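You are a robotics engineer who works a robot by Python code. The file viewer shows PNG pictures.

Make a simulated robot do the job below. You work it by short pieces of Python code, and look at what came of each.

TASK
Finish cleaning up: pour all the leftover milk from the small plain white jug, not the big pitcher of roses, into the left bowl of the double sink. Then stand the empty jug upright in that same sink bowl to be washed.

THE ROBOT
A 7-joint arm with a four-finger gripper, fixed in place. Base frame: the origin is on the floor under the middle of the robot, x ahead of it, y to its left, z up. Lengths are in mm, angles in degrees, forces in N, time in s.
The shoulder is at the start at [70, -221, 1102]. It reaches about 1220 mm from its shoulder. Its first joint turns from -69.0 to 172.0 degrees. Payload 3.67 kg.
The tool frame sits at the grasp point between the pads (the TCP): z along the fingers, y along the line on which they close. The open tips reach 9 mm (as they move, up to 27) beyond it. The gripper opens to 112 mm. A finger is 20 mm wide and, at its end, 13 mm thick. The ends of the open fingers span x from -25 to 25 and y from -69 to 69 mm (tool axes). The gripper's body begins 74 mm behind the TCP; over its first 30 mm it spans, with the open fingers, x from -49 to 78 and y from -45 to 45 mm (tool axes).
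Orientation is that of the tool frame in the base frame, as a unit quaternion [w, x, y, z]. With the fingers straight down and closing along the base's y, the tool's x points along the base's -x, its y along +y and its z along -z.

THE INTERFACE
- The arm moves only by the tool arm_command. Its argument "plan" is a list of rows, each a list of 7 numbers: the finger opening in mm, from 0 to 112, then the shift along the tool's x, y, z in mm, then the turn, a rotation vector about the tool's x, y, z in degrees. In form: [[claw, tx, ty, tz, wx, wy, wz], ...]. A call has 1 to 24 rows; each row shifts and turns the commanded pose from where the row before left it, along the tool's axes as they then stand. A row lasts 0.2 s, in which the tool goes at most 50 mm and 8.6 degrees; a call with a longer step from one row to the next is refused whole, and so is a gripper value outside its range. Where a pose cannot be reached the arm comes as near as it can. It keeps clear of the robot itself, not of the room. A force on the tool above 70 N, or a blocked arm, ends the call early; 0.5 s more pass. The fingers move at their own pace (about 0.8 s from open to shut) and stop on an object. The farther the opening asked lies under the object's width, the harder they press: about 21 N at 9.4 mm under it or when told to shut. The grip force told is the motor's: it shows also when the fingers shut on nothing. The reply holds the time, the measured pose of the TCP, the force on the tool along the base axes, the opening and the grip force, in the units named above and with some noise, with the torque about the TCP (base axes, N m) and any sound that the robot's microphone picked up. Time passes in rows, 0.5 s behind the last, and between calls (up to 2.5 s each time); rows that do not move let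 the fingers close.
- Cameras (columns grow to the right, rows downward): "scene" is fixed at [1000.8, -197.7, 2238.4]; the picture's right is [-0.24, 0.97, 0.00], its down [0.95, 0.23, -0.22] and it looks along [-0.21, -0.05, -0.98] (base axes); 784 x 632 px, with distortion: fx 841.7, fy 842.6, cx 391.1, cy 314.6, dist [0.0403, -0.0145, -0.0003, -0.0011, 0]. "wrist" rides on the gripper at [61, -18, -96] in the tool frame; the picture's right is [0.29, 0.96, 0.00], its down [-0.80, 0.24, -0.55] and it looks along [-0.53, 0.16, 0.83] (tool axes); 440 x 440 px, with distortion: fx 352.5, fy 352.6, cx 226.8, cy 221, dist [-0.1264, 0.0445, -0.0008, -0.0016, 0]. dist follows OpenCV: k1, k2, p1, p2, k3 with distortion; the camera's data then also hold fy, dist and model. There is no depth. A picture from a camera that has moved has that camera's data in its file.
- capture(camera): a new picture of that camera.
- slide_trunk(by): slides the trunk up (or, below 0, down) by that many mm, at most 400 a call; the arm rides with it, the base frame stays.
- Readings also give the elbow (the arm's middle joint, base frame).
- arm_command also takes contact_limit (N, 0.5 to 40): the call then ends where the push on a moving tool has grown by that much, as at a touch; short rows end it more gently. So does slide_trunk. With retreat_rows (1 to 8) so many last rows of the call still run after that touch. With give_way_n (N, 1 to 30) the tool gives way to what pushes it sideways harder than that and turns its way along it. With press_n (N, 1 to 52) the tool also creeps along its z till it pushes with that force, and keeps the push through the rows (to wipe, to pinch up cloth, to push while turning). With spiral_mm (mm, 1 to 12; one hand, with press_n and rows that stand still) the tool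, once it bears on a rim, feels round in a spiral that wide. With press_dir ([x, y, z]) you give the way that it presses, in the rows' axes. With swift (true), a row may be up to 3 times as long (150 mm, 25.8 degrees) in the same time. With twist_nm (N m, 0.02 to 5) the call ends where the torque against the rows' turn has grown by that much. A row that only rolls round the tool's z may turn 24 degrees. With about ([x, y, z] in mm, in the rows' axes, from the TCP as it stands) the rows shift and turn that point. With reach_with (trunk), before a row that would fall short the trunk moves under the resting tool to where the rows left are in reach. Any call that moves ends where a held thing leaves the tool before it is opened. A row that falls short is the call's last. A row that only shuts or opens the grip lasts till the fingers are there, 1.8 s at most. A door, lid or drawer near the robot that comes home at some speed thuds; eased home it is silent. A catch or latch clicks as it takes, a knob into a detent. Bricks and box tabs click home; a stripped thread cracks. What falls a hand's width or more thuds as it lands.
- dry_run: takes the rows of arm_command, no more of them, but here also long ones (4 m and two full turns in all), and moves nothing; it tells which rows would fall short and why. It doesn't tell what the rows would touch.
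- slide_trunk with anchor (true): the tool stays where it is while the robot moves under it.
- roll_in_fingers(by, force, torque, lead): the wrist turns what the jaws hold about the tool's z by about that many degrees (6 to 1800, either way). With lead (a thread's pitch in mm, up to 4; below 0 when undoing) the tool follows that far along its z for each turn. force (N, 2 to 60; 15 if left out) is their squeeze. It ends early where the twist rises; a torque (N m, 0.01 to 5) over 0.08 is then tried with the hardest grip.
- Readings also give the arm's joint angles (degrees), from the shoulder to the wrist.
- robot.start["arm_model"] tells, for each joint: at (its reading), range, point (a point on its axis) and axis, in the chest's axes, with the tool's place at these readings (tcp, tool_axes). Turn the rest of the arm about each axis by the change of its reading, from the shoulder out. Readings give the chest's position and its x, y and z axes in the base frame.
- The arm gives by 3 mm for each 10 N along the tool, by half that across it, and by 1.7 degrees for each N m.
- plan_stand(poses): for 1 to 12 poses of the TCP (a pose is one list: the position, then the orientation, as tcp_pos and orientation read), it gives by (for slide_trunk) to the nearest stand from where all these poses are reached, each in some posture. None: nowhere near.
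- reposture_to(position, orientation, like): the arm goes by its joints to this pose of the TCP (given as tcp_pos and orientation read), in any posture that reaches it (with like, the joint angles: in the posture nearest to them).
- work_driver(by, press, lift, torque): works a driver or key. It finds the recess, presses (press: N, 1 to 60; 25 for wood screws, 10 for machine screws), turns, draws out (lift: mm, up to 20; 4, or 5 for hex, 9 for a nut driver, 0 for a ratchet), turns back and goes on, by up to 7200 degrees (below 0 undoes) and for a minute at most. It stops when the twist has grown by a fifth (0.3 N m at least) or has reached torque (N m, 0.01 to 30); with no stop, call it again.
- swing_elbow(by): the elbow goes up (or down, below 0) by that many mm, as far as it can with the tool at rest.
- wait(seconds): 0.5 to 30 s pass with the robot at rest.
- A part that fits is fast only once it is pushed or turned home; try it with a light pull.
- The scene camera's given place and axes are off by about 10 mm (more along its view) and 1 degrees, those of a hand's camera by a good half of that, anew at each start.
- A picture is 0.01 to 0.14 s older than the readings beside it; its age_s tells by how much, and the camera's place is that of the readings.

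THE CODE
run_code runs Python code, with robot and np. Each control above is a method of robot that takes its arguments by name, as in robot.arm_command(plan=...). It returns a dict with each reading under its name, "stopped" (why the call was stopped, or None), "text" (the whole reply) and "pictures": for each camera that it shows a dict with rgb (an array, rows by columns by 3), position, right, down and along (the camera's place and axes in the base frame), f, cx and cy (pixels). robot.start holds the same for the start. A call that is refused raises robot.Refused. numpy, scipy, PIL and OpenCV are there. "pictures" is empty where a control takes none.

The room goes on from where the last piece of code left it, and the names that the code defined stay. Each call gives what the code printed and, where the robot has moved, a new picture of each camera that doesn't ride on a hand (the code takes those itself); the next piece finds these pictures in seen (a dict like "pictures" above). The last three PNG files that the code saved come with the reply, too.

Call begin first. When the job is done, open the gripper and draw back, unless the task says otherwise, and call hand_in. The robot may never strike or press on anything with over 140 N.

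Request:
begin()

```text
The code runs in /workdir/runs/start0.
clock: 0.0
tcp_pos: [705.0, -206.2, 1205.2]
orientation: [0.0, -0.001, 1.0, 0.001]
force: [-0.4, -0.7, 0.3]
ft_torque: [0.02, 0.0, 0.01]
gripper_width: 111.8
grasp_force: 0.1
joint angles: [163.6, -0.4, 1.3, 97.8, 0.1, -65.8, 1.4]
elbow: [251.1, -219.3, 1592.0]
trunk travel left (down, up): [-550.0, 290.0]
chest position: [0.2, 0.3, 1101.8]
chest axes: [[1.0, 0.0, -0.0001], [0.0, 1.0, 0.0003], [0.0001, -0.0003, 1.0]]
at 0 s; pictures: scene
```

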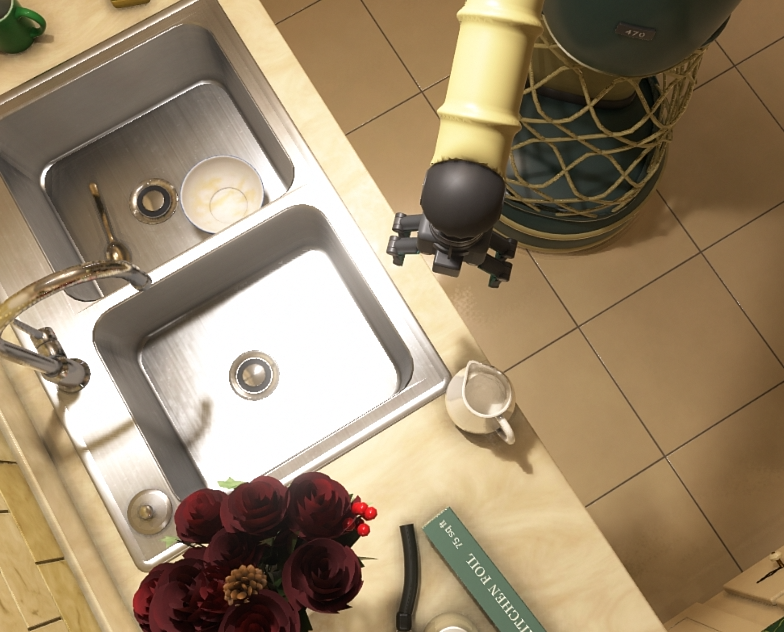

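```python
import numpy as np, cv2, json
from PIL import Image
s=robot.start
for k,v in s.items():
    if k!='pictures': print(k, v)
for k,v in s['pictures'].items():
    print(k,{a:b for a,b in v.items() if a!='rgb'})
w=robot.capture(camera='wrist')
print(w['text'])
p=w['pictures']['wrist']
print({a:b for a,b in p.items() if a!='rgb'})
Image.fromarray(p['rgb']).resize((880,880),Image.LANCZOS).save('w0.png')
sc=s['pictures']['scene']['rgb']
Image.fromarray(sc[330:480,410:560]).resize((900,900),Image.LANCZOS).save('jug0.png')
```

```text
stopped None
text clock: 0.0
tcp_pos: [705.0, -206.2, 1205.2]
orientation: [0.0, -0.001, 1.0, 0.001]
force: [-0.4, -0.7, 0.3]
ft_torque: [0.02, 0.0, 0.01]
gripper_width: 111.8
grasp_force: 0.1
joint angles: [163.6, -0.4, 1.3, 97.8, 0.1, -65.8, 1.4]
elbow: [251.1, -219.3, 1592.0]
trunk travel left (down, up): [-550.0, 290.0]
chest position: [0.2, 0.3, 1101.8]
chest axes: [[1.0, 0.0, -0.0001], [0.0, 1.0, 0.0003], [0.0001, -0.0003, 1.0]]
clock 0.0
tcp_pos [705.0, -206.2, 1205.2]
orientation [0.0, -0.001, 1.0, 0.001]
force [-0.4, -0.7, 0.3]
ft_torque [0.02, 0.0, 0.01]
gripper_width 111.8
grasp_force 0.1
joint angles [163.6, -0.4, 1.3, 97.8, 0.1, -65.8, 1.4]
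elbow [251.1, -219.3, 1592.0]
trunk travel left (down, up) [-550.0, 290.0]
chest position [0.2, 0.3, 1101.8]
chest axes [[1.0, 0.0, -0.0001], [0.0, 1.0, 0.0003], [0.0001, -0.0003, 1.0]]
arm_model {'at': [163.61, -0.45, 1.32, 97.84, 0.06, -65.76, 1.36], 'range': [[-66.0, 170.0], [-23.0, 147.0], [-147.0, 147.0], [2.0, 144.0], [-164.0, 164.0], [-115.0, 115.0], [-172.0, 172.0]], 'point': [[69.8, -135.9, 0.1], [69.8, -221.2, 0.2], [113.8, -219.9, 149.8], [251.5, -216.2, 488.7], [406.6, -212.4, 459.0], [704.1, -205.4, 325.1], [704.1, -205.4, 270.1]], 'axis': [[0.0, -1.0, 0.0003], [0.9594, -0.0001, -0.282], [0.282, 0.0081, 0.9594], [-0.0242, 0.9997, -0.0013], [0.9117, 0.0216, -0.4103], [0.0238, -0.9997, 0.0003], [0.0002, -0.0003, -1.0]], 'slides': [False, False, False, False, False, False, False], 'tcp': [704.2, -205.5, 103.6], 'tool_axes': [[-1.0, -0.0001, -0.0002], [-0.0001, 1.0, -0.0003], [0.0002, -0.0003, -1.0]]}
scene {'position': array([1000.8, -197.7, 2238.4]), 'right': array([-0.2402,  0.9707,  0.    ]), 'down': array([ 0.9478,  0.2345, -0.216 ]), 'along': array([-0.2097, -0.0519, -0.9764]), 'f': 841.7, 'cx': 391.1, 'cy': 314.6, 'fy': 842.6, 'dist': array([ 0.0403, -0.0145, -0.0003, -0.0011,  0.    ]), 'model': 'radial', 'age_s': 0.046}
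wrist {'position': array([ 641.3, -223.4, 1300. ]), 'right': array([-2.895e-01,  9.572e-01, -1.000e-04]), 'down': array([0.7971, 0.2412, 0.5535]), 'along': array([ 0.5298,  0.1602, -0.8328]), 'f': 352.5, 'cx': 226.8, 'cy': 221.0, 'fy': 352.6, 'dist': array([-0.1264,  0.0445, -0.0008, -0.0016,  0.    ]), 'model': 'radial', 'age_s': 0.041}
taken
{'position': array([ 641.3, -223.4, 1300. ]), 'right': array([-2.895e-01,  9.572e-01, -1.000e-04]), 'down': array([0.7971, 0.2412, 0.5535]), 'along': array([ 0.5298,  0.1602, -0.8328]), 'f': 352.5, 'cx': 226.8, 'cy': 221.0, 'fy': 352.6, 'dist': array([-0.1264,  0.0445, -0.0008, -0.0016,  0.    ]), 'model': 'radial', 'age_s': 0.041}
at 0 s; pictures: w0.png, jug0.png
```

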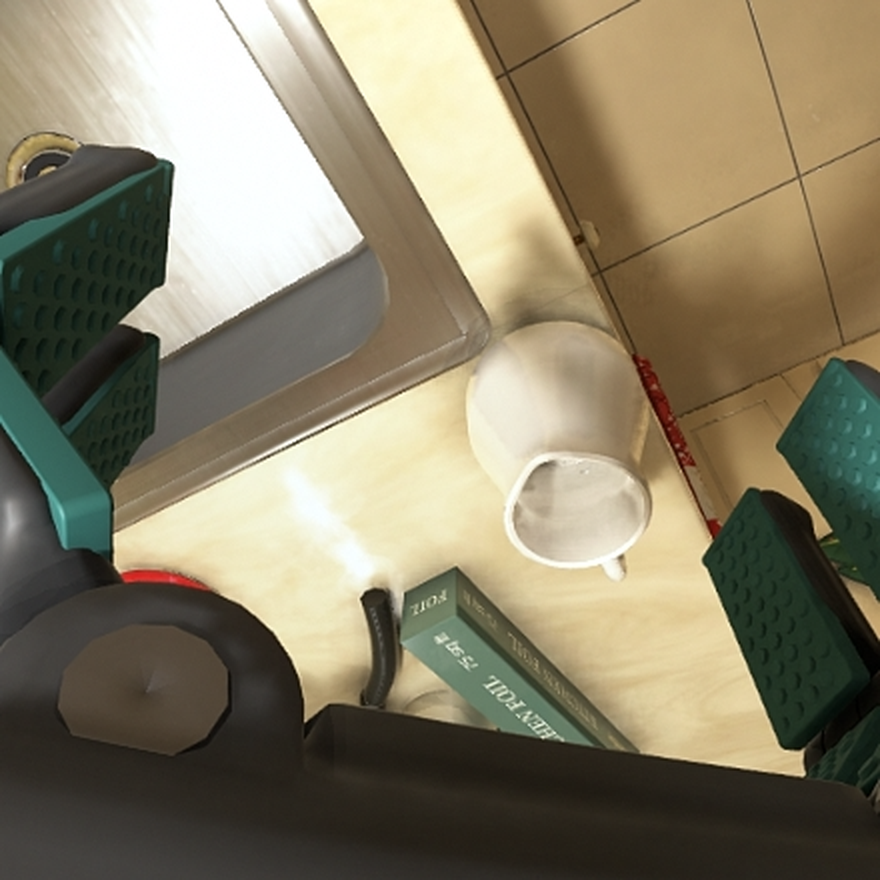

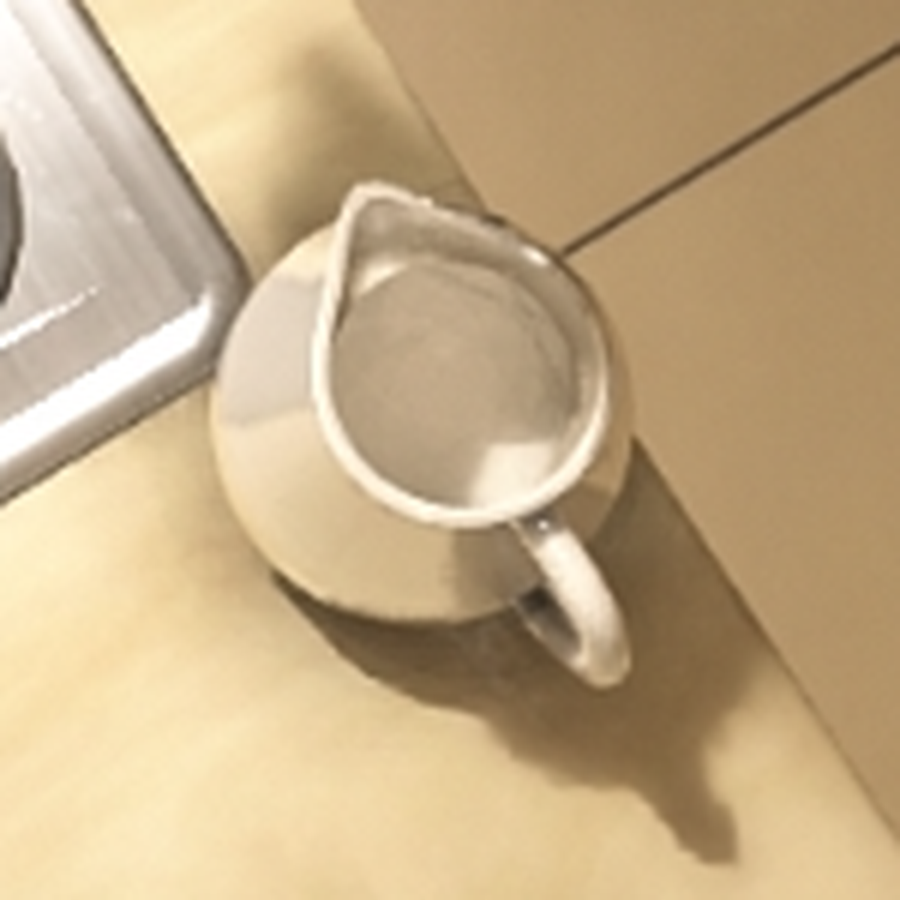

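```python
from scipy.spatial.transform import Rotation as Rot
np.set_printoptions(precision=2,suppress=True)
def Kd(c):
    return np.array([[c['f'],0,c['cx']],[0,c.get('fy',c['f']),c['cy']],[0,0,1.]]), np.array(c['dist'],float)
def Rc(c):
    return np.stack([c['right'],c['down'],c['along']],1)
def ray(c,u,v):
    K,d=Kd(c)
    x=cv2.undistortPointsIter(np.array([[[u,v]]],float),K,d,None,None,(3,50,1e-9))[0,0]
    r=Rc(c)@np.array([x[0],x[1],1.]); return np.array(c['position'],float), r/np.linalg.norm(r)
def proj(c,P):
    K,d=Kd(c); P=np.atleast_2d(np.array(P,float))
    Q=(P-c['position'])@Rc(c)
    return cv2.projectPoints(Q,np.zeros(3),np.zeros(3),K,d)[0][:,0]
def onz(c,u,v,z):
    o,r=ray(c,u,v); return o+r*(z-o[2])/r[2]
def tri(obs):
    A=np.zeros((3,3));b=np.zeros(3);rs=[]
    for c,u,v in obs:
        o,r=ray(c,u,v); M=np.eye(3)-np.outer(r,r); A+=M;b+=M@o; rs.append((o,M))
    P=np.linalg.solve(A,b)
    return P,np.array([np.linalg.norm(M@(P-o)) for o,M in rs])
S0=s['pictures']['scene']; W0=p
print('spout',tri([(S0,410+368/6-.5,330+188/6-.5),(W0,545/2,455/2)]))
print('rim c',tri([(S0,410+463/6-.5,330+375/6-.5),(W0,578/2,512/2)]))
print('handle',tri([(S0,410+605/6-.5,330+670/6-.5),(W0,618/2,575/2)]))
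print('sink corner',tri([(S0,451,382),(W0,490/2,340/2)]))
print('foil corner',tri([(S0,448,507),(W0,457/2,567/2)]))
print('foil corner2',tri([(S0,423,528),(W0,405/2,590/2)]))
print('pan handle',tri([(S0,407,525),(W0,375/2,592/2)]))
print('drain',tri([(S0,254,375),(W0,48/2,175/2)]))
Image.fromarray(S0['rgb']).resize((1568,1264),Image.LANCZOS).save('s0.png')
```

```text
spout (array([ 787.03, -137.25, 1062.31]), array([2.69, 2.69]))
rim c (array([ 822.58, -104.9 , 1046.18]), array([2.94, 2.94]))
handle (array([ 878.92,  -53.53, 1017.7 ]), array([2.03, 2.03]))
sink corner (array([ 802.42, -151.57,  930.85]), array([1.18, 1.18]))
foil corner (array([ 988.56, -113.49,  919.21]), array([2.15, 2.15]))
foil corner2 (array([1027.74, -143.22,  914.56]), array([2.21, 2.21]))
pan handle (array([1028.92, -167.02,  922.28]), array([1.12, 1.12]))
drain (array([ 844.88, -489.9 ,  749.9 ]), array([3.04, 3.04]))
at 0 s; pictures: s0.png
```

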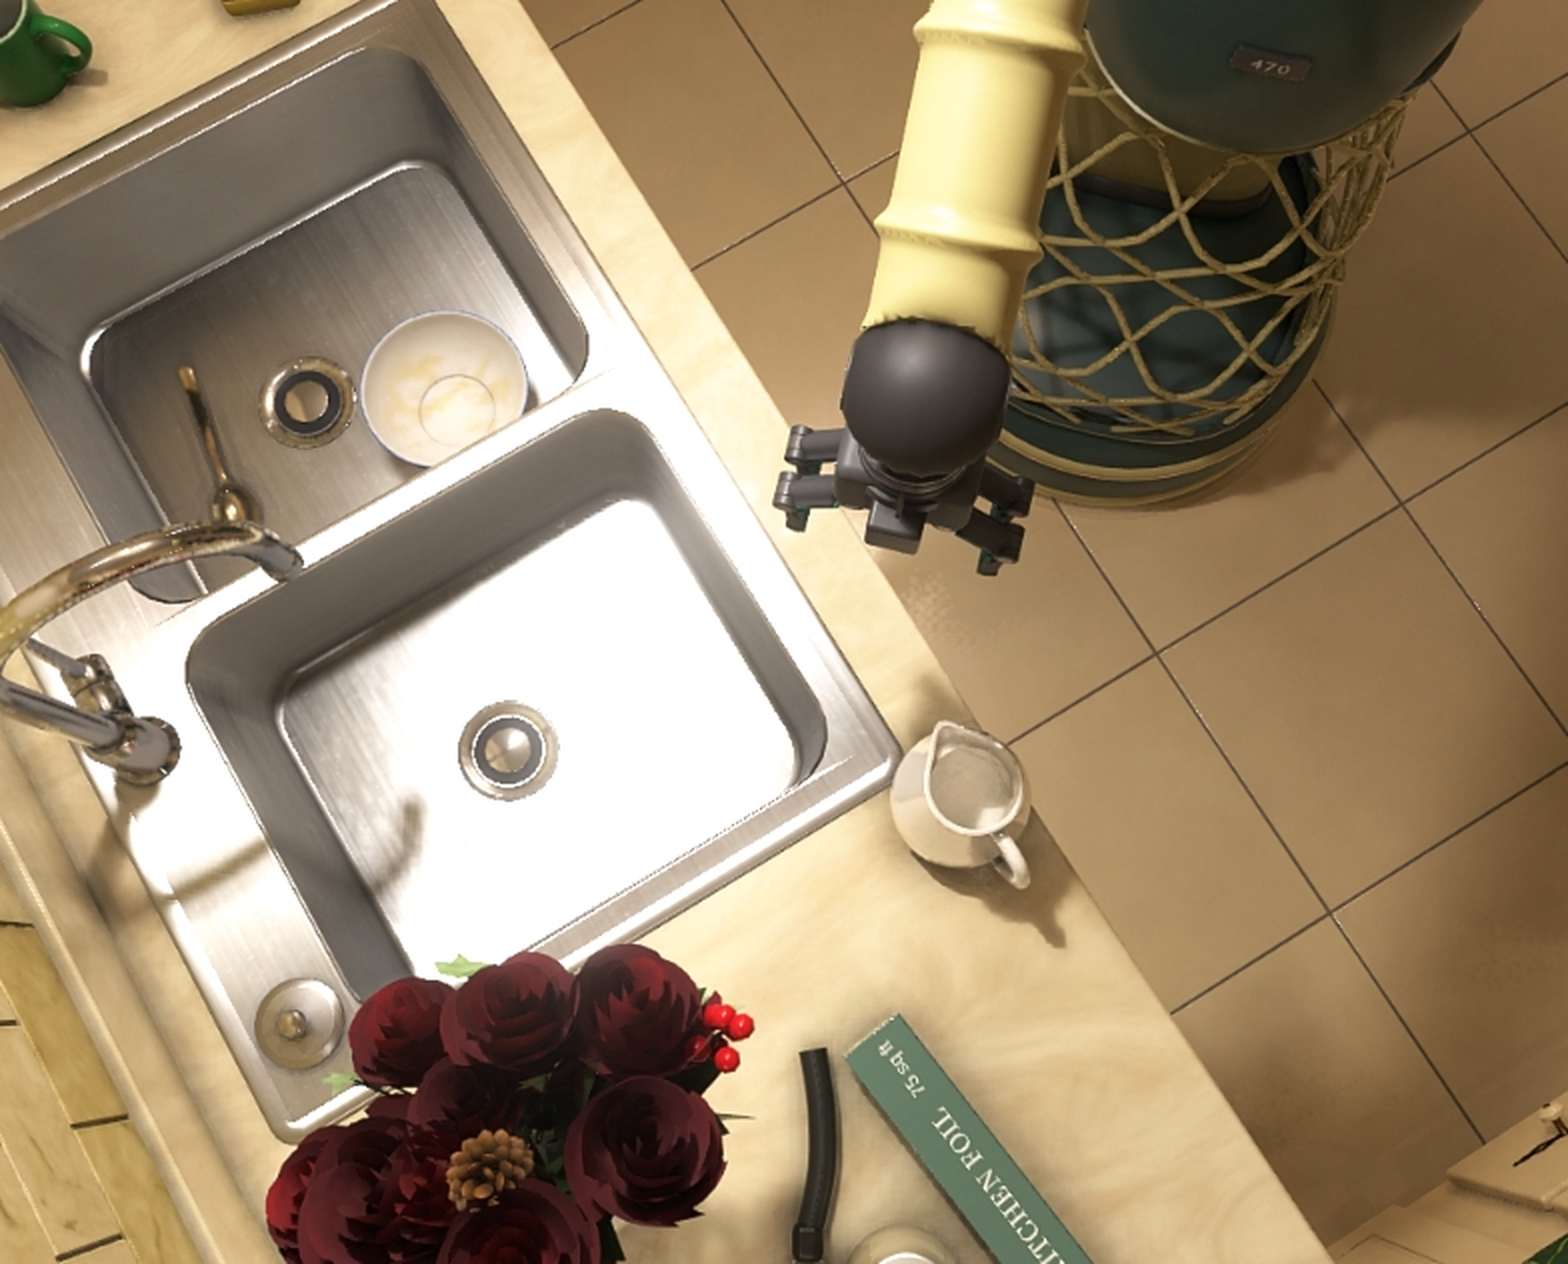

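```python
def q2R(q): return Rot.from_quat([q[1],q[2],q[3],q[0]]).as_matrix()
def R2q(R):
    q=Rot.from_matrix(R).as_quat(); return [float(q[3]),float(q[0]),float(q[1]),float(q[2])]
last=dict(s)
def cur(): return np.array(last['tcp_pos'],float), q2R(last['orientation'])
def show(r):
    print('t',r.get('clock'),'stop',r.get('stopped'),'tcp',r['tcp_pos'],'q',r['orientation'],'F',r['force'],'T',r['ft_torque'],'w',r['gripper_width'],'gf',r['grasp_force'],'\n  J',r['joint angles'],'elb',r['elbow'],'trunk',r['trunk travel left (down, up)'])
    known=('clock','tcp_pos','orientation','force:','ft_torque','gripper_width','grasp_force','joint angles','elbow','trunk travel','chest')
    for l in r['text'].split('\n'):
        if not l.startswith(known): print('  >>',l)
def upd(r):
    global last
    last=r; show(r); return r
def rows_between(P0,R0,P1,R1,claw,step=30,ang=6,n=None):
    rv=Rot.from_matrix(R0.T@R1).as_rotvec()
    if n is None: n=max(1,int(np.ceil(max(np.linalg.norm(P1-P0)/step,np.degrees(np.linalg.norm(rv))/ang))))
    out=[];R=R0.copy();dR=Rot.from_rotvec(rv/n).as_matrix()
    for i in range(n):
        t=R.T@((P1-P0)/n); out.append([float(claw),*map(float,t),*map(float,np.degrees(rv/n))]); R=R@dR
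    return out
def dry(wps,claw=112):
    P,R=cur(); rows=[]
    for P1,R1 in wps:
        rows+=rows_between(P,R,np.array(P1,float),R1,claw,n=1); P,R=np.array(P1,float),R1
    r=robot.dry_run(plan=rows); print(r['text']); return r
def go(P1,R1,claw,step=30,ang=6,**kw):
    P,R=cur(); rows=rows_between(P,R,np.array(P1,float),R1,claw,step,ang)
    for i in range(0,len(rows),24):
        r=upd(robot.arm_command(plan=rows[i:i+24],**kw))
        if r['stopped']: break
    return r
def hd(a): return np.array([np.cos(np.radians(a)),np.sin(np.radians(a)),0])
UP=np.array([0,0,1.])
def toolR(head,pitch):
    # tool x leans to heading 'head'; z points to 'head', pitch deg below level (90 = straight down, >90 = pointing back)
    c,s_=np.cos(np.radians(pitch)),np.sin(np.radians(pitch))
    z=hd(head)*c-UP*s_; x=hd(head)*s_+UP*c
    return np.stack([x,np.cross(z,x),z],1)
pics={}
def snap(name,cam='wrist',k=2):
    c=robot.capture(camera=cam)['pictures'][cam]; pics[name]=c
    im=Image.fromarray(c['rgb']); im.resize((im.width*k,im.height*k),Image.LANCZOS).save(name+'.png'); return c
CAM=np.array([61,-18,-96.])
R1=toolR(140,130)
P1=np.array([650,85,1065.])-R1@CAM
print(P1,R1@np.array([-.53,.16,.83]))
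dry([([700,20,1200],toolR(160,110)),(P1,R1)])
```

```text
[ 744.64   29.09 1030.67] [ 0.82 -0.48 -0.3 ]
every row is in reach
at 0 s; pictures: scene
```

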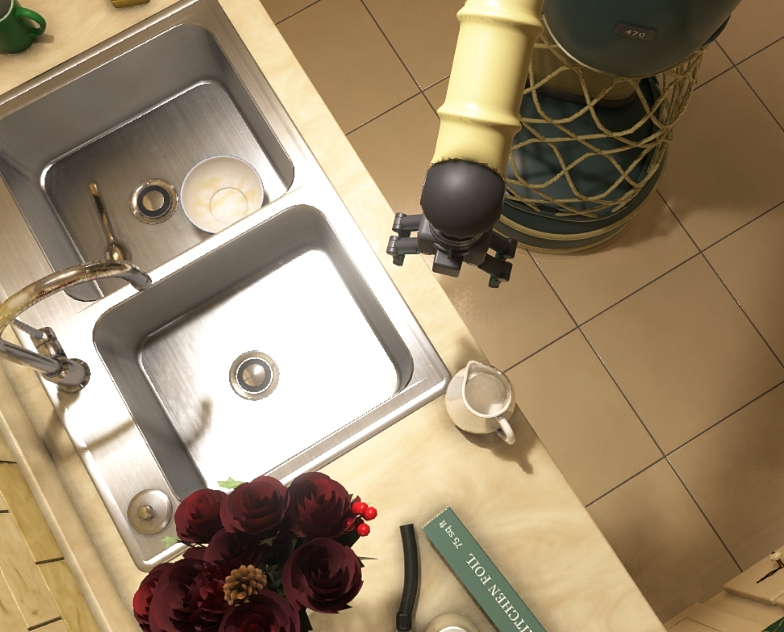

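```python
R1=toolR(122,130)
P1=np.array([822,-105,1050.])+265*hd(132)-R1@CAM
print(P1)
Rm=toolR(130,105)
go([715,20,1190],Rm,112)
snap('w1')
go(P1,R1,112)
c=snap('w2')
```

```text
[ 717.41    9.51 1015.67]
t 2.4 stop None tcp [714.3, 18.8, 1189.9] q [0.118, 0.421, 0.898, -0.055] F [0.1, 0.5, -0.3] T [0.06, 0.04, -0.02] w 111.8 gf 0.1 
  J [162.5, -13.1, 19.4, 94.1, -9.6, -60.8, 77.3] elb [254.2, -87.7, 1571.9] trunk [-550.0, 290.0]
  >> joints allow a turn about the tool's z of: [10.0, -290.0]
t 5.6 stop None tcp [716.6, 8.9, 1015.4] q [0.301, 0.453, 0.823, -0.167] F [0.1, 0.3, 0.4] T [-0.04, -0.02, -0.03] w 111.8 gf 0.1 
  J [144.6, -7.6, 35.5, 103.9, -63.9, -65.5, 132.3] elb [392.2, -133.4, 1501.0] trunk [-550.0, 290.0]
  >> joints allow a turn about the tool's z of: [40.0, -310.0]
at 6 s; pictures: scene, w1.png, w2.png
```

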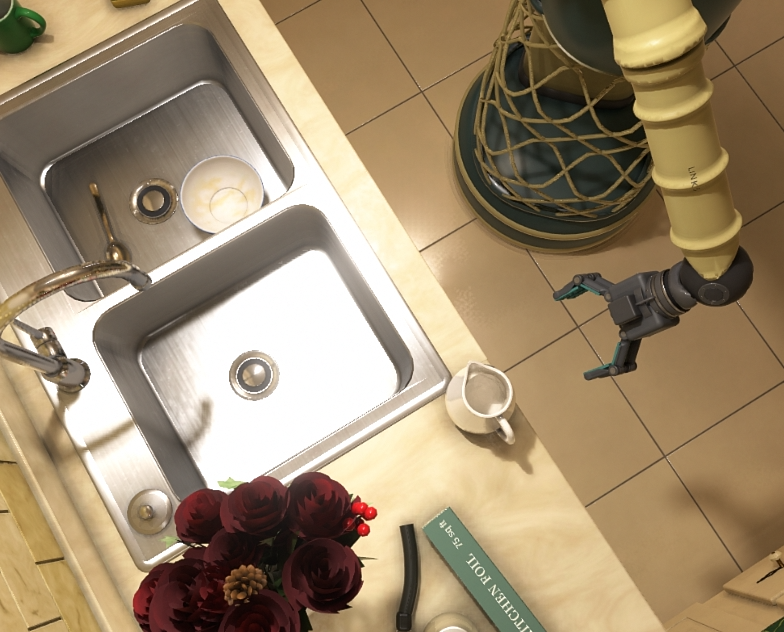

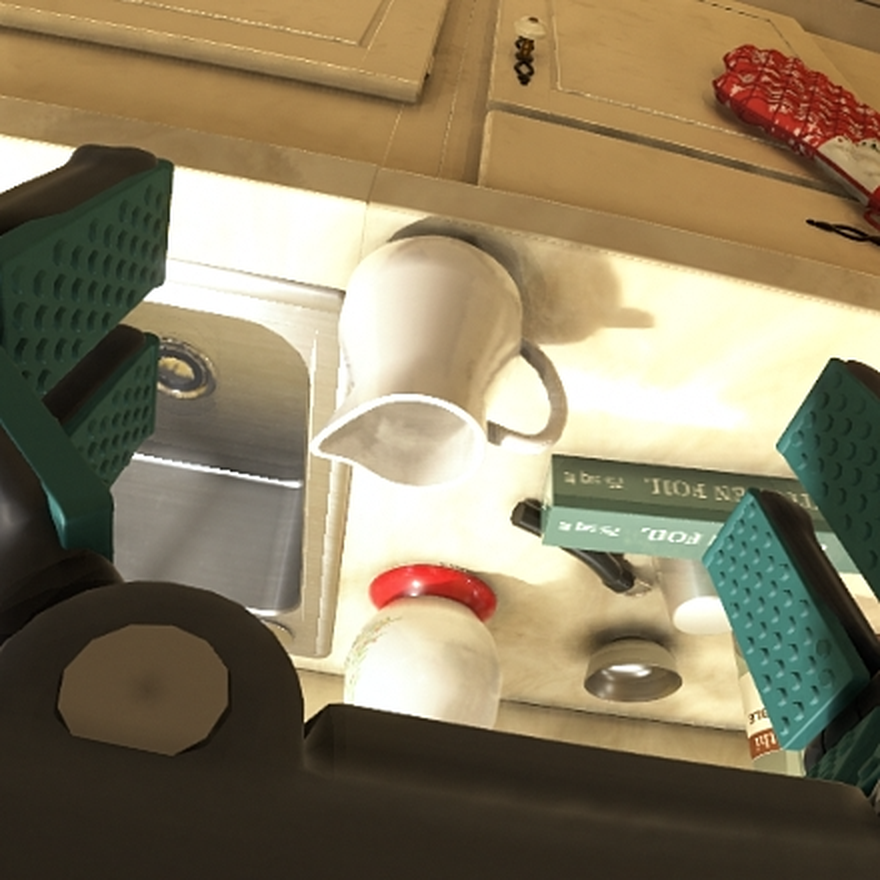

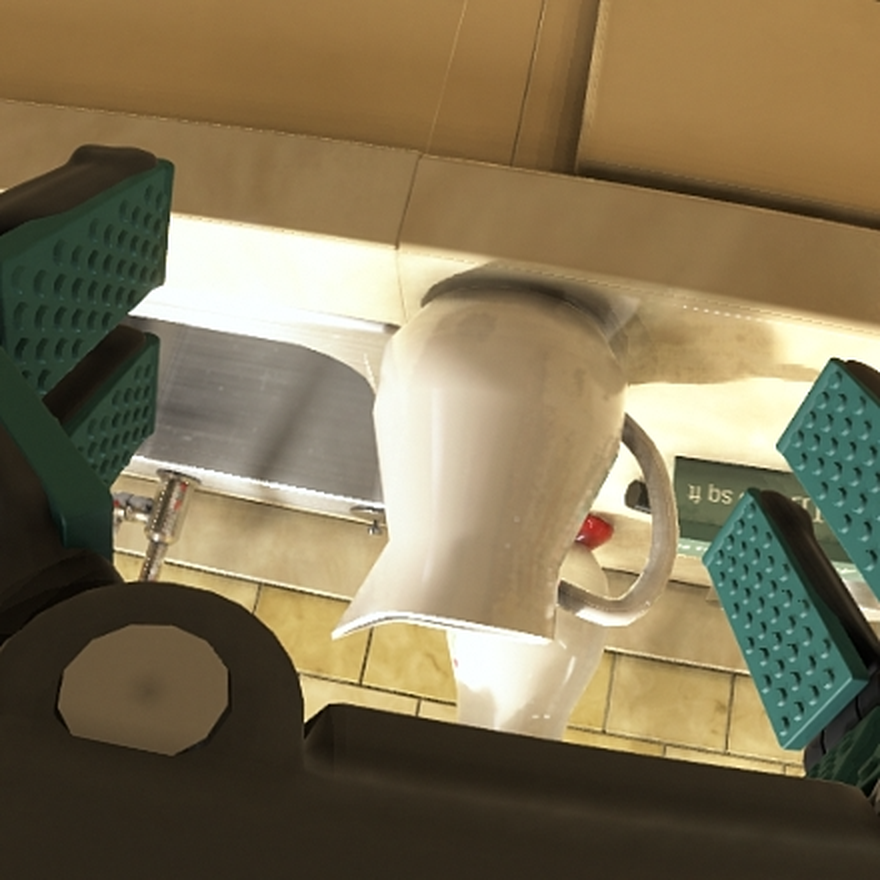

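```python
W1,W2=pics['w1'],pics['w2']
def h(c,u,v): return (c,u/2-.25,v/2-.25)
sp,e=tri([h(W0,545,455),h(W1,312,447),h(W2,333,635)]);print('spout',sp,e)
print('spout w/ scene',tri([h(W0,545,455),h(W1,312,447),h(W2,333,635),(S0,410+368/6-.5,330+185/6-.5)]))
print('foil top corner',tri([h(W0,457,612),h(W1,548,506),h(W2,677,540)]))
print('foil bottom corner',tri([h(W0,457,567),h(W1,553,455),h(W2,675,457)]))
print('seam front top',tri([h(W0,594,281),h(W1,367,202),h(W2,398,246)]))
print('seam front bot',tri([h(W1,377,168),h(W2,420,154)]))
print('drain',tri([h(W0,48,175),h(W1,178,368)]))
def plane_img(c,O,ex,ey,xr,yr,k=5,grid=10):
    xs=np.arange(xr[0],xr[1],1/k); ys=np.arange(yr[1],yr[0],-1/k)
    X,Y=np.meshgrid(xs,ys); P=np.array(O,float)+X[...,None]*ex+Y[...,None]*ey
    uv=proj(c,P.reshape(-1,3)).reshape(*X.shape,2).astype(np.float32)
    im=cv2.remap(c['rgb'],uv[...,0],uv[...,1],cv2.INTER_CUBIC).copy()
    ov=im.copy()
    for x in range(int(np.ceil(xr[0]/grid))*grid,int(xr[1]),grid):
        u=int((x-xr[0])*k); cv2.line(ov,(u,0),(u,im.shape[0]),(0,0,255),1)
    for y in range(int(np.ceil(yr[0]/grid))*grid,int(yr[1]),grid):
        v=int((yr[1]-y)*k); cv2.line(ov,(0,v),(im.shape[1],v),(0,0,255),1)
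    im=cv2.addWeighted(im,.75,ov,.25,0)
    for x in range(int(np.ceil(xr[0]/grid/2))*grid*2,int(xr[1]),grid*2): cv2.putText(im,str(x),(int((x-xr[0])*k)-10,12),0,.4,(255,0,0),1)
    for y in range(int(np.ceil(yr[0]/grid/2))*grid*2,int(yr[1]),grid*2): cv2.putText(im,str(y),(2,int((yr[1]-y)*k)+4),0,.4,(255,0,0),1)
    return im
Image.fromarray(plane_img(W2,[822,-105,0],hd(-138),UP,(-100,80),(890,1080))).save('side.png')
a=[plane_img(c,[0,0,1048],hd(0),hd(90),(760,900),(-170,-30),k=4) for c in (W0,W1,S0)]
Image.fromarray(np.hstack(a)).save('top.png')
```

```text
spout [ 801.03 -134.87 1049.56] [4.76 4.11 1.87]
spout w/ scene (array([ 794.59, -133.17, 1053.02]), array([ 3.55,  7.11,  7.24, 10.84]))
foil top corner (array([1000.92, -112.11,  960.  ]), array([6.07, 4.91, 6.37]))
foil bottom corner (array([1001.67, -112.64,  911.16]), array([4.29, 4.16, 0.36]))
seam front top (array([ 764.6 , -101.6 ,  908.99]), array([6.3 , 3.88, 3.05]))
seam front bot (array([ 770.71, -107.02,  860.35]), array([0.37, 0.37]))
drain (array([ 871.29, -516.12,  704.19]), array([10.62, 10.62]))
at 6 s; pictures: side.png, top.png
```

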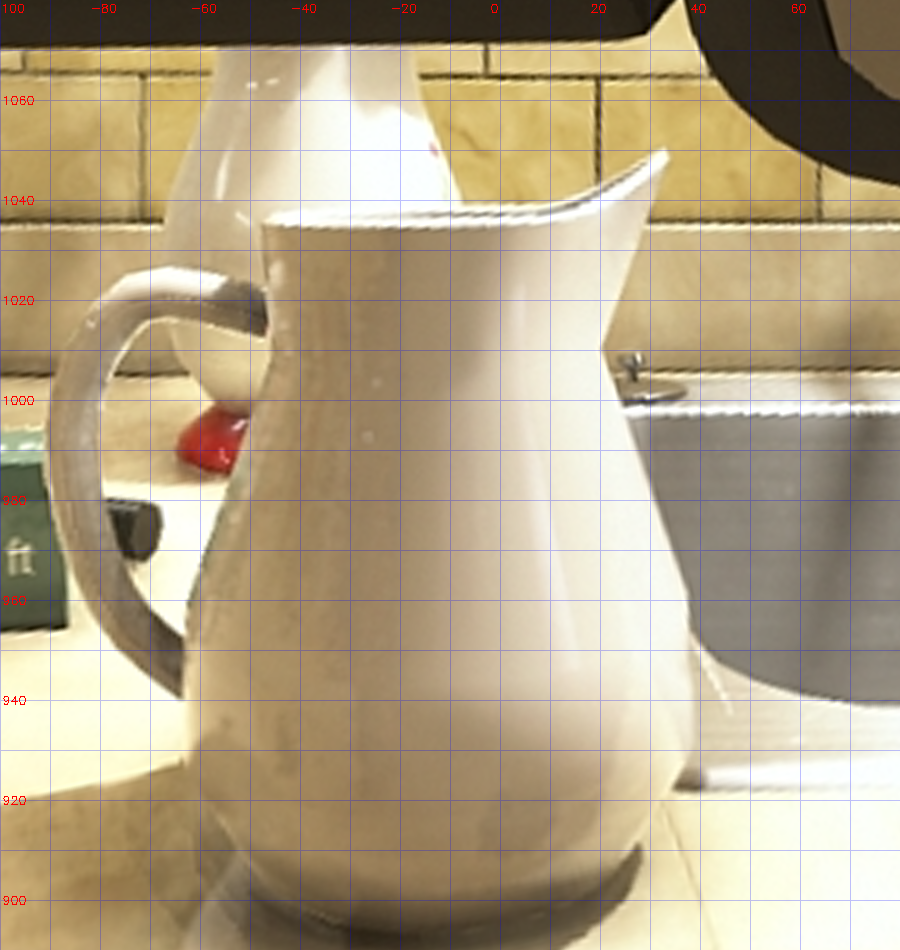

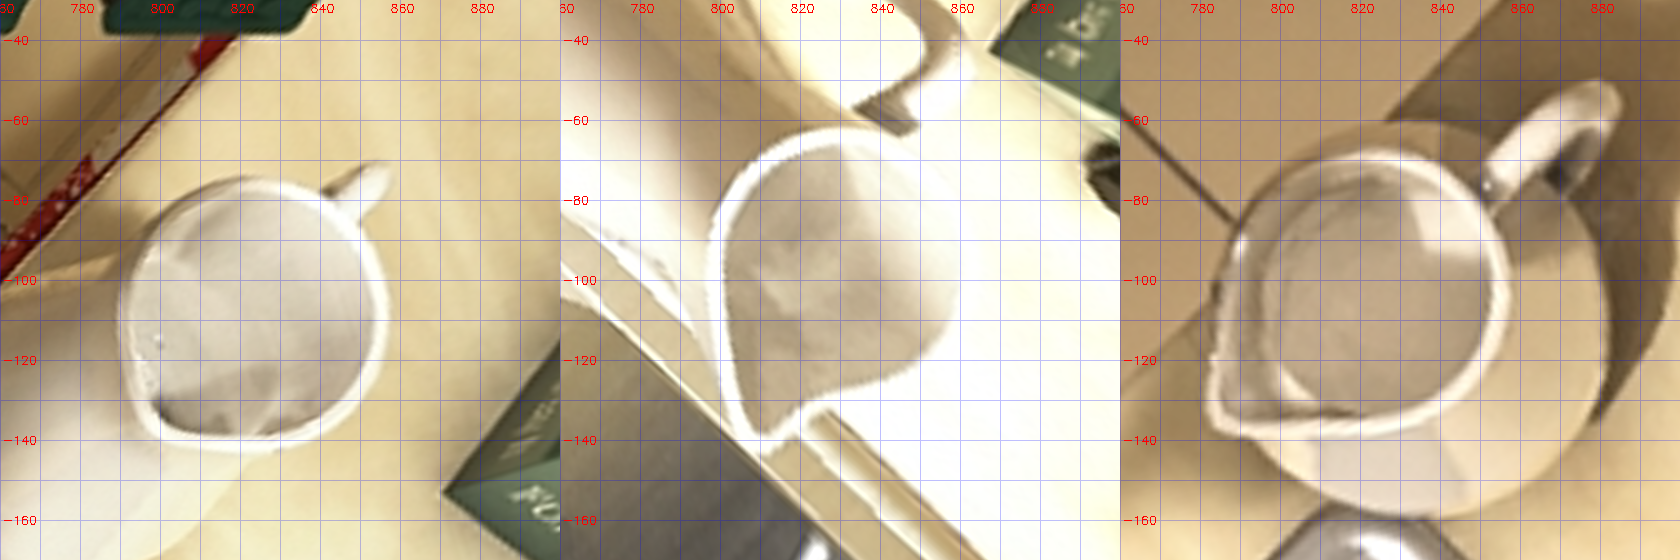

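```python
def pose(P,R): return [*map(float,P),*R2q(R)]
G=np.array([831,-98,1021.])
Rg=toolR(-138,45)
poses=[pose(G,Rg),pose(G-80*Rg[:,2],Rg),pose(G+[0,0,80],Rg),pose([800,-420,1080],toolR(-150,45)),pose([830,-450,880],toolR(-160,120)),pose([830,-450,1000],toolR(-160,175)),pose([760,-450,840],toolR(-150,45))]
r=robot.plan_stand(poses=poses); print(r['text'])
AM=s['arm_model']
def fk(J,chest_z):
    T=np.eye(4); pts=[]
    for j in range(7):
        a=np.array(AM['axis'][j]);a=a/np.linalg.norm(a); p0=np.array(AM['point'][j])
        pts.append(T[:3,:3]@p0+T[:3,3])
        Rj=Rot.from_rotvec(a*np.radians(J[j]-AM['at'][j])).as_matrix()
        Tj=np.eye(4);Tj[:3,:3]=Rj;Tj[:3,3]=p0-Rj@p0; T=T@Tj
    o=np.array([0.2,0.3,chest_z])
    return T[:3,:3]@np.array(AM['tcp'])+T[:3,3]+o, T[:3,:3]@np.array(AM['tool_axes']).T, np.array(pts)+o
print(fk(last['joint angles'],last['chest position'][2]),cur())
from scipy.optimize import least_squares
lo,hi=np.array(AM['range']).T
def ik(P,R,J0,cz):
    def f(J):
        p_,R_,_=fk(J,cz); return np.r_[p_-P,np.degrees(Rot.from_matrix(R_.T@R).as_rotvec())*5,0.01*(J-J0)]
    r=least_squares(f,np.clip(J0,lo+1.1,hi-1.1),bounds=(lo+1,hi-1)); return r.x,np.linalg.norm(r.fun[:6])
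for cz in (1102,1250,1350):
    J=np.array(s['joint angles'])
    print(cz)
    for ps in poses:
        J,e=ik(np.array(ps[:3]),q2R(ps[3:]),J,cz); print(J.round(0),round(e,1),fk(J,cz)[2][[3,5]].round(0).tolist())
for uv in [(375,520),(320,475),(260,478),(200,490),(230,483),(145,283),(100,270),(70,375)]:
    print(uv,[onz(S0,*uv,z).round(0).tolist() for z in (915,1150,1350)])
```

```text
by: None
(array([ 716.23,   10.16, 1015.96]), array([[-0.41,  0.84,  0.35],
       [ 0.64,  0.54, -0.55],
       [-0.65,  0.  , -0.76]]), array([[  70.  , -135.6 , 1101.9 ],
       [  70.02, -220.9 , 1102.  ],
       [ 159.56, -200.21, 1227.98],
       [ 391.19, -131.03, 1502.56],
       [ 488.16,  -40.27, 1417.05],
       [ 639.37,  131.61, 1184.5 ],
       [ 658.44,  101.46, 1142.63]])) (array([ 716.6,    8.9, 1015.4]), array([[-0.41,  0.85,  0.34],
       [ 0.64,  0.53, -0.55],
       [-0.65, -0.  , -0.76]]))
1102
[ 124.  -14.    4.   58.  -16. -104.  -28.] 0.0 [[509.0, -89.0, 1351.0], [947.0, 7.0, 1178.0]]
[ 119.  -22.  -14.   42.   -3. -114.  -37.] 5.9 [[513.0, -34.0, 1303.0], [983.0, 44.0, 1235.0]]
[ 127.  -22.  -12.   55.   -4. -109.  -39.] 0.0 [[480.0, -33.0, 1364.0], [947.0, 7.0, 1258.0]]
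[127.  -4. -23.  65. -11. -98. -46.] 0.0 [[503.0, -197.0, 1391.0], [936.0, -342.0, 1237.0]]
[139.  31.  -2.  99.  -1. -14. -46.] 0.0 [[387.0, -492.0, 1414.0], [726.0, -488.0, 1072.0]]
[132.  73.  30. 110. -55.  19. -28.] 0.0 [[214.0, -714.0, 1192.0], [623.0, -525.0, 1019.0]]
[118.  21.  12.  73. -44. -90. -17.] 0.0 [[520.0, -397.0, 1297.0], [896.0, -372.0, 997.0]]
1250
[114. -15.   3.  58. -16. -96. -24.] 0.0 [[543.0, -84.0, 1422.0], [947.0, 7.0, 1178.0]]
[ 111.  -16.    2.   43.  -16. -107.  -26.] 0.0 [[550.0, -73.0, 1391.0], [989.0, 45.0, 1234.0]]
[ 120.  -15.    3.   59.  -16. -100.  -26.] 0.0 [[524.0, -86.0, 1468.0], [947.0, 7.0, 1258.0]]
[121.   4.  -8.  67. -22. -91. -32.] 0.0 [[532.0, -264.0, 1487.0], [936.0, -342.0, 1237.0]]
[124.  38.   7.  95. -21.  -6. -33.] 0.0 [[434.0, -535.0, 1452.0], [726.0, -488.0, 1072.0]]
[120.  62.  20. 104. -67.  40. -13.] 0.0 [[305.0, -676.0, 1348.0], [623.0, -525.0, 1019.0]]
[104.  19.  13.  67. -44. -83. -16.] 0.0 [[557.0, -385.0, 1338.0], [896.0, -372.0, 997.0]]
1350
[106. -16.   1.  55. -16. -92. -22.] 0.0 [[562.0, -81.0, 1452.0], [947.0, 7.0, 1178.0]]
[ 103.  -17.    1.   40.  -16. -103.  -24.] 0.0 [[563.0, -71.0, 1426.0], [989.0, 45.0, 1234.0]]
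[113. -15.   2.  58. -16. -95. -24.] 0.0 [[546.0, -82.0, 1509.0], [947.0, 7.0, 1258.0]]
[114.   4.  -9.  65. -20. -86. -31.] 0.0 [[559.0, -263.0, 1526.0], [936.0, -342.0, 1237.0]]
[112.  39.  12.  90. -23.  -2. -34.] 0.0 [[462.0, -543.0, 1471.0], [726.0, -488.0, 1072.0]]
[106.  58.  24.  98. -69.  49. -10.] 0.0 [[357.0, -653.0, 1400.0], [623.0, -525.0, 1019.0]]
[ 94.  19.  16.  58. -45. -82. -16.] 0.0 [[567.0, -379.0, 1348.0], [896.0, -372.0, 997.0]]
(375, 520) [[1033.0, -215.0, 915.0], [1028.0, -212.0, 1150.0], [1023.0, -209.0, 1350.0]]
(320, 475) [[989.0, -314.0, 915.0], [991.0, -293.0, 1150.0], [993.0, -276.0, 1350.0]]
(260, 478) [[1015.0, -402.0, 915.0], [1012.0, -366.0, 1150.0], [1010.0, -335.0, 1350.0]]
(200, 490) [[1054.0, -486.0, 915.0], [1045.0, -435.0, 1150.0], [1037.0, -391.0, 1350.0]]
(230, 483) [[1033.0, -445.0, 915.0], [1027.0, -401.0, 1150.0], [1023.0, -364.0, 1350.0]]
(145, 283) [[761.0, -667.0, 915.0], [804.0, -583.0, 1150.0], [840.0, -513.0, 1350.0]]
(100, 270) [[758.0, -743.0, 915.0], [801.0, -647.0, 1150.0], [838.0, -564.0, 1350.0]]
(70, 375) [[933.0, -735.0, 915.0], [945.0, -640.0, 1150.0], [955.0, -559.0, 1350.0]]
at 6 s; pictures: scene
```

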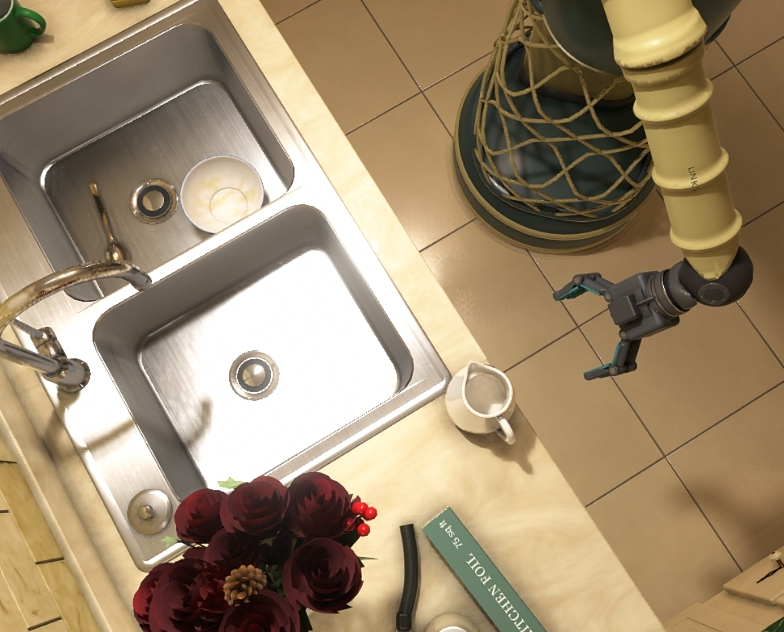

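```python
for ps in poses:
    print(np.round(ps[:3]),robot.plan_stand(poses=[ps])['text'])
upd(robot.slide_trunk(by=200))
c=snap('w3')
dry([([760,-60,1220],toolR(180,90)),([840,-90,1180],toolR(-138,70)),(G+[20,18,80],Rg),(G,Rg)])
```

```text
[ 831.  -98. 1021.] by: 0.0
[ 873.  -60. 1078.] by: None
[ 831.  -98. 1101.] by: 100.0
[ 800. -420. 1080.] by: 100.0
[ 830. -450.  880.] by: 0.0
[ 830. -450. 1000.] by: 0.0
[ 760. -450.  840.] by: 0.0
t 8.6 stop None tcp [715.3, 10.2, 1214.7] q [0.301, 0.453, 0.823, -0.167] F [1.3, 0.2, -0.3] T [0.03, -0.01, 0.0] w 111.8 gf 0.2 
  J [144.5, -7.3, 35.8, 103.9, -64.1, -65.7, 132.4] elb [393.0, -136.2, 1700.9] trunk [-750.0, 90.0]
every row is in reach
at 9 s; pictures: scene, w3.png
```

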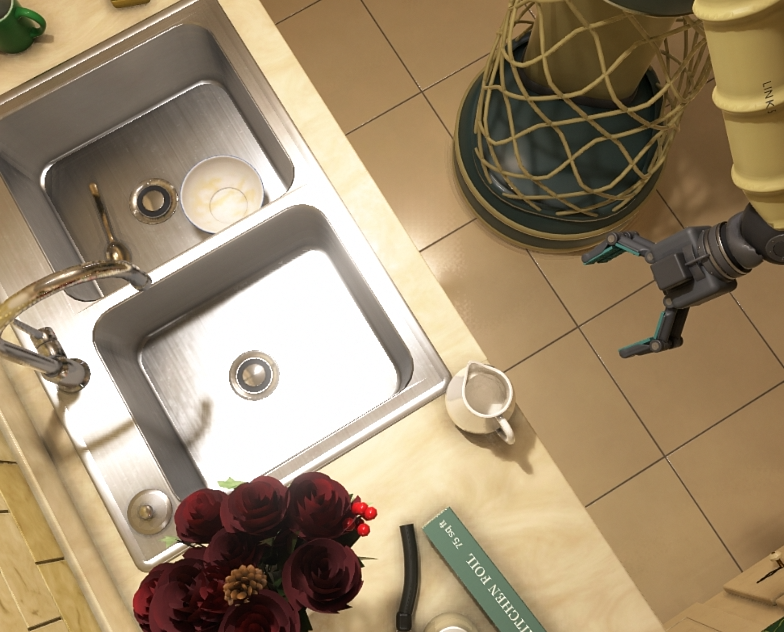

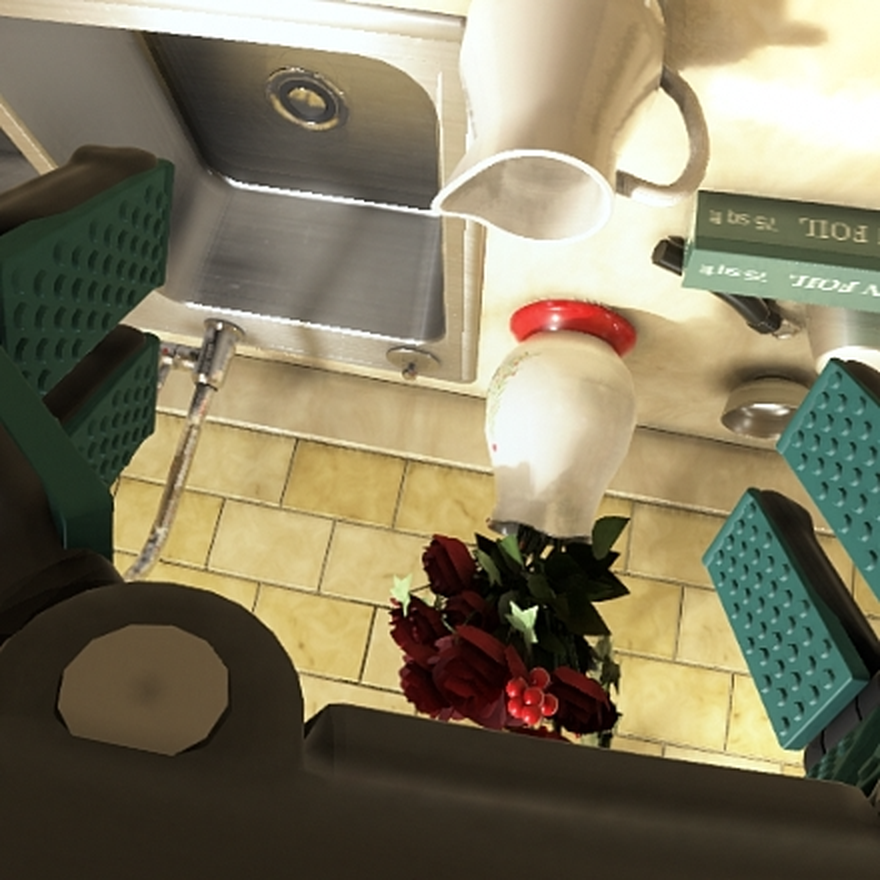

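```python
W3=pics['w3']
print('berries',tri([h(W3,532,697),(S0,364,518)]))
print('leaf',tri([h(W3,402,592),(S0,230,483)]))
go([690,-290,1200],toolR(125,110),112)
snap('w4')
go([740,-380,1150],toolR(150,75),112)
snap('w5')
go([770,-150,1200],toolR(180,75),112)
c=snap('w6')
```

```text
berries (array([1028.58, -219.29, 1262.44]), array([4.57, 4.57]))
leaf (array([1032.9 , -385.27, 1201.42]), array([8.97, 8.97]))
t 12.0 stop None tcp [689.6, -293.1, 1198.9] q [0.152, 0.454, 0.874, -0.081] F [0.7, -0.3, 0.1] T [-0.01, -0.02, -0.02] w 111.8 gf 0.1 
  J [150.6, 28.0, 20.6, 116.8, -70.0, -55.2, 108.6] elb [327.6, -454.8, 1688.6] trunk [-750.0, 90.0]
  >> joints allow a turn about the tool's z of: [120.0, -280.0]
t 14.8 stop None tcp [740.1, -378.3, 1150.2] q [-0.126, 0.259, 0.957, 0.037] F [-0.3, -0.8, 0.0] T [-0.02, -0.01, 0.01] w 111.8 gf 0.1 
  J [132.7, 44.9, 31.7, 92.4, -46.7, -75.4, 52.0] elb [372.7, -575.1, 1539.4] trunk [-750.0, 90.0]
  >> joints allow a turn about the tool's z of: [190.0, -230.0]
t 17.0 stop None tcp [769.1, -148.5, 1200.1] q [-0.132, 0.001, 0.991, -0.003] F [-0.4, -1.2, 0.0] T [0.02, 0.01, -0.02] w 111.8 gf 0.0 
  J [126.8, 26.1, 44.9, 88.2, -43.9, -80.4, 39.2] elb [464.9, -424.8, 1569.9] trunk [-750.0, 90.0]
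  >> joints allow a turn about the tool's z of: [180.0, -220.0]
at 17 s; pictures: scene, w4.png, w5.png, w6.png
```

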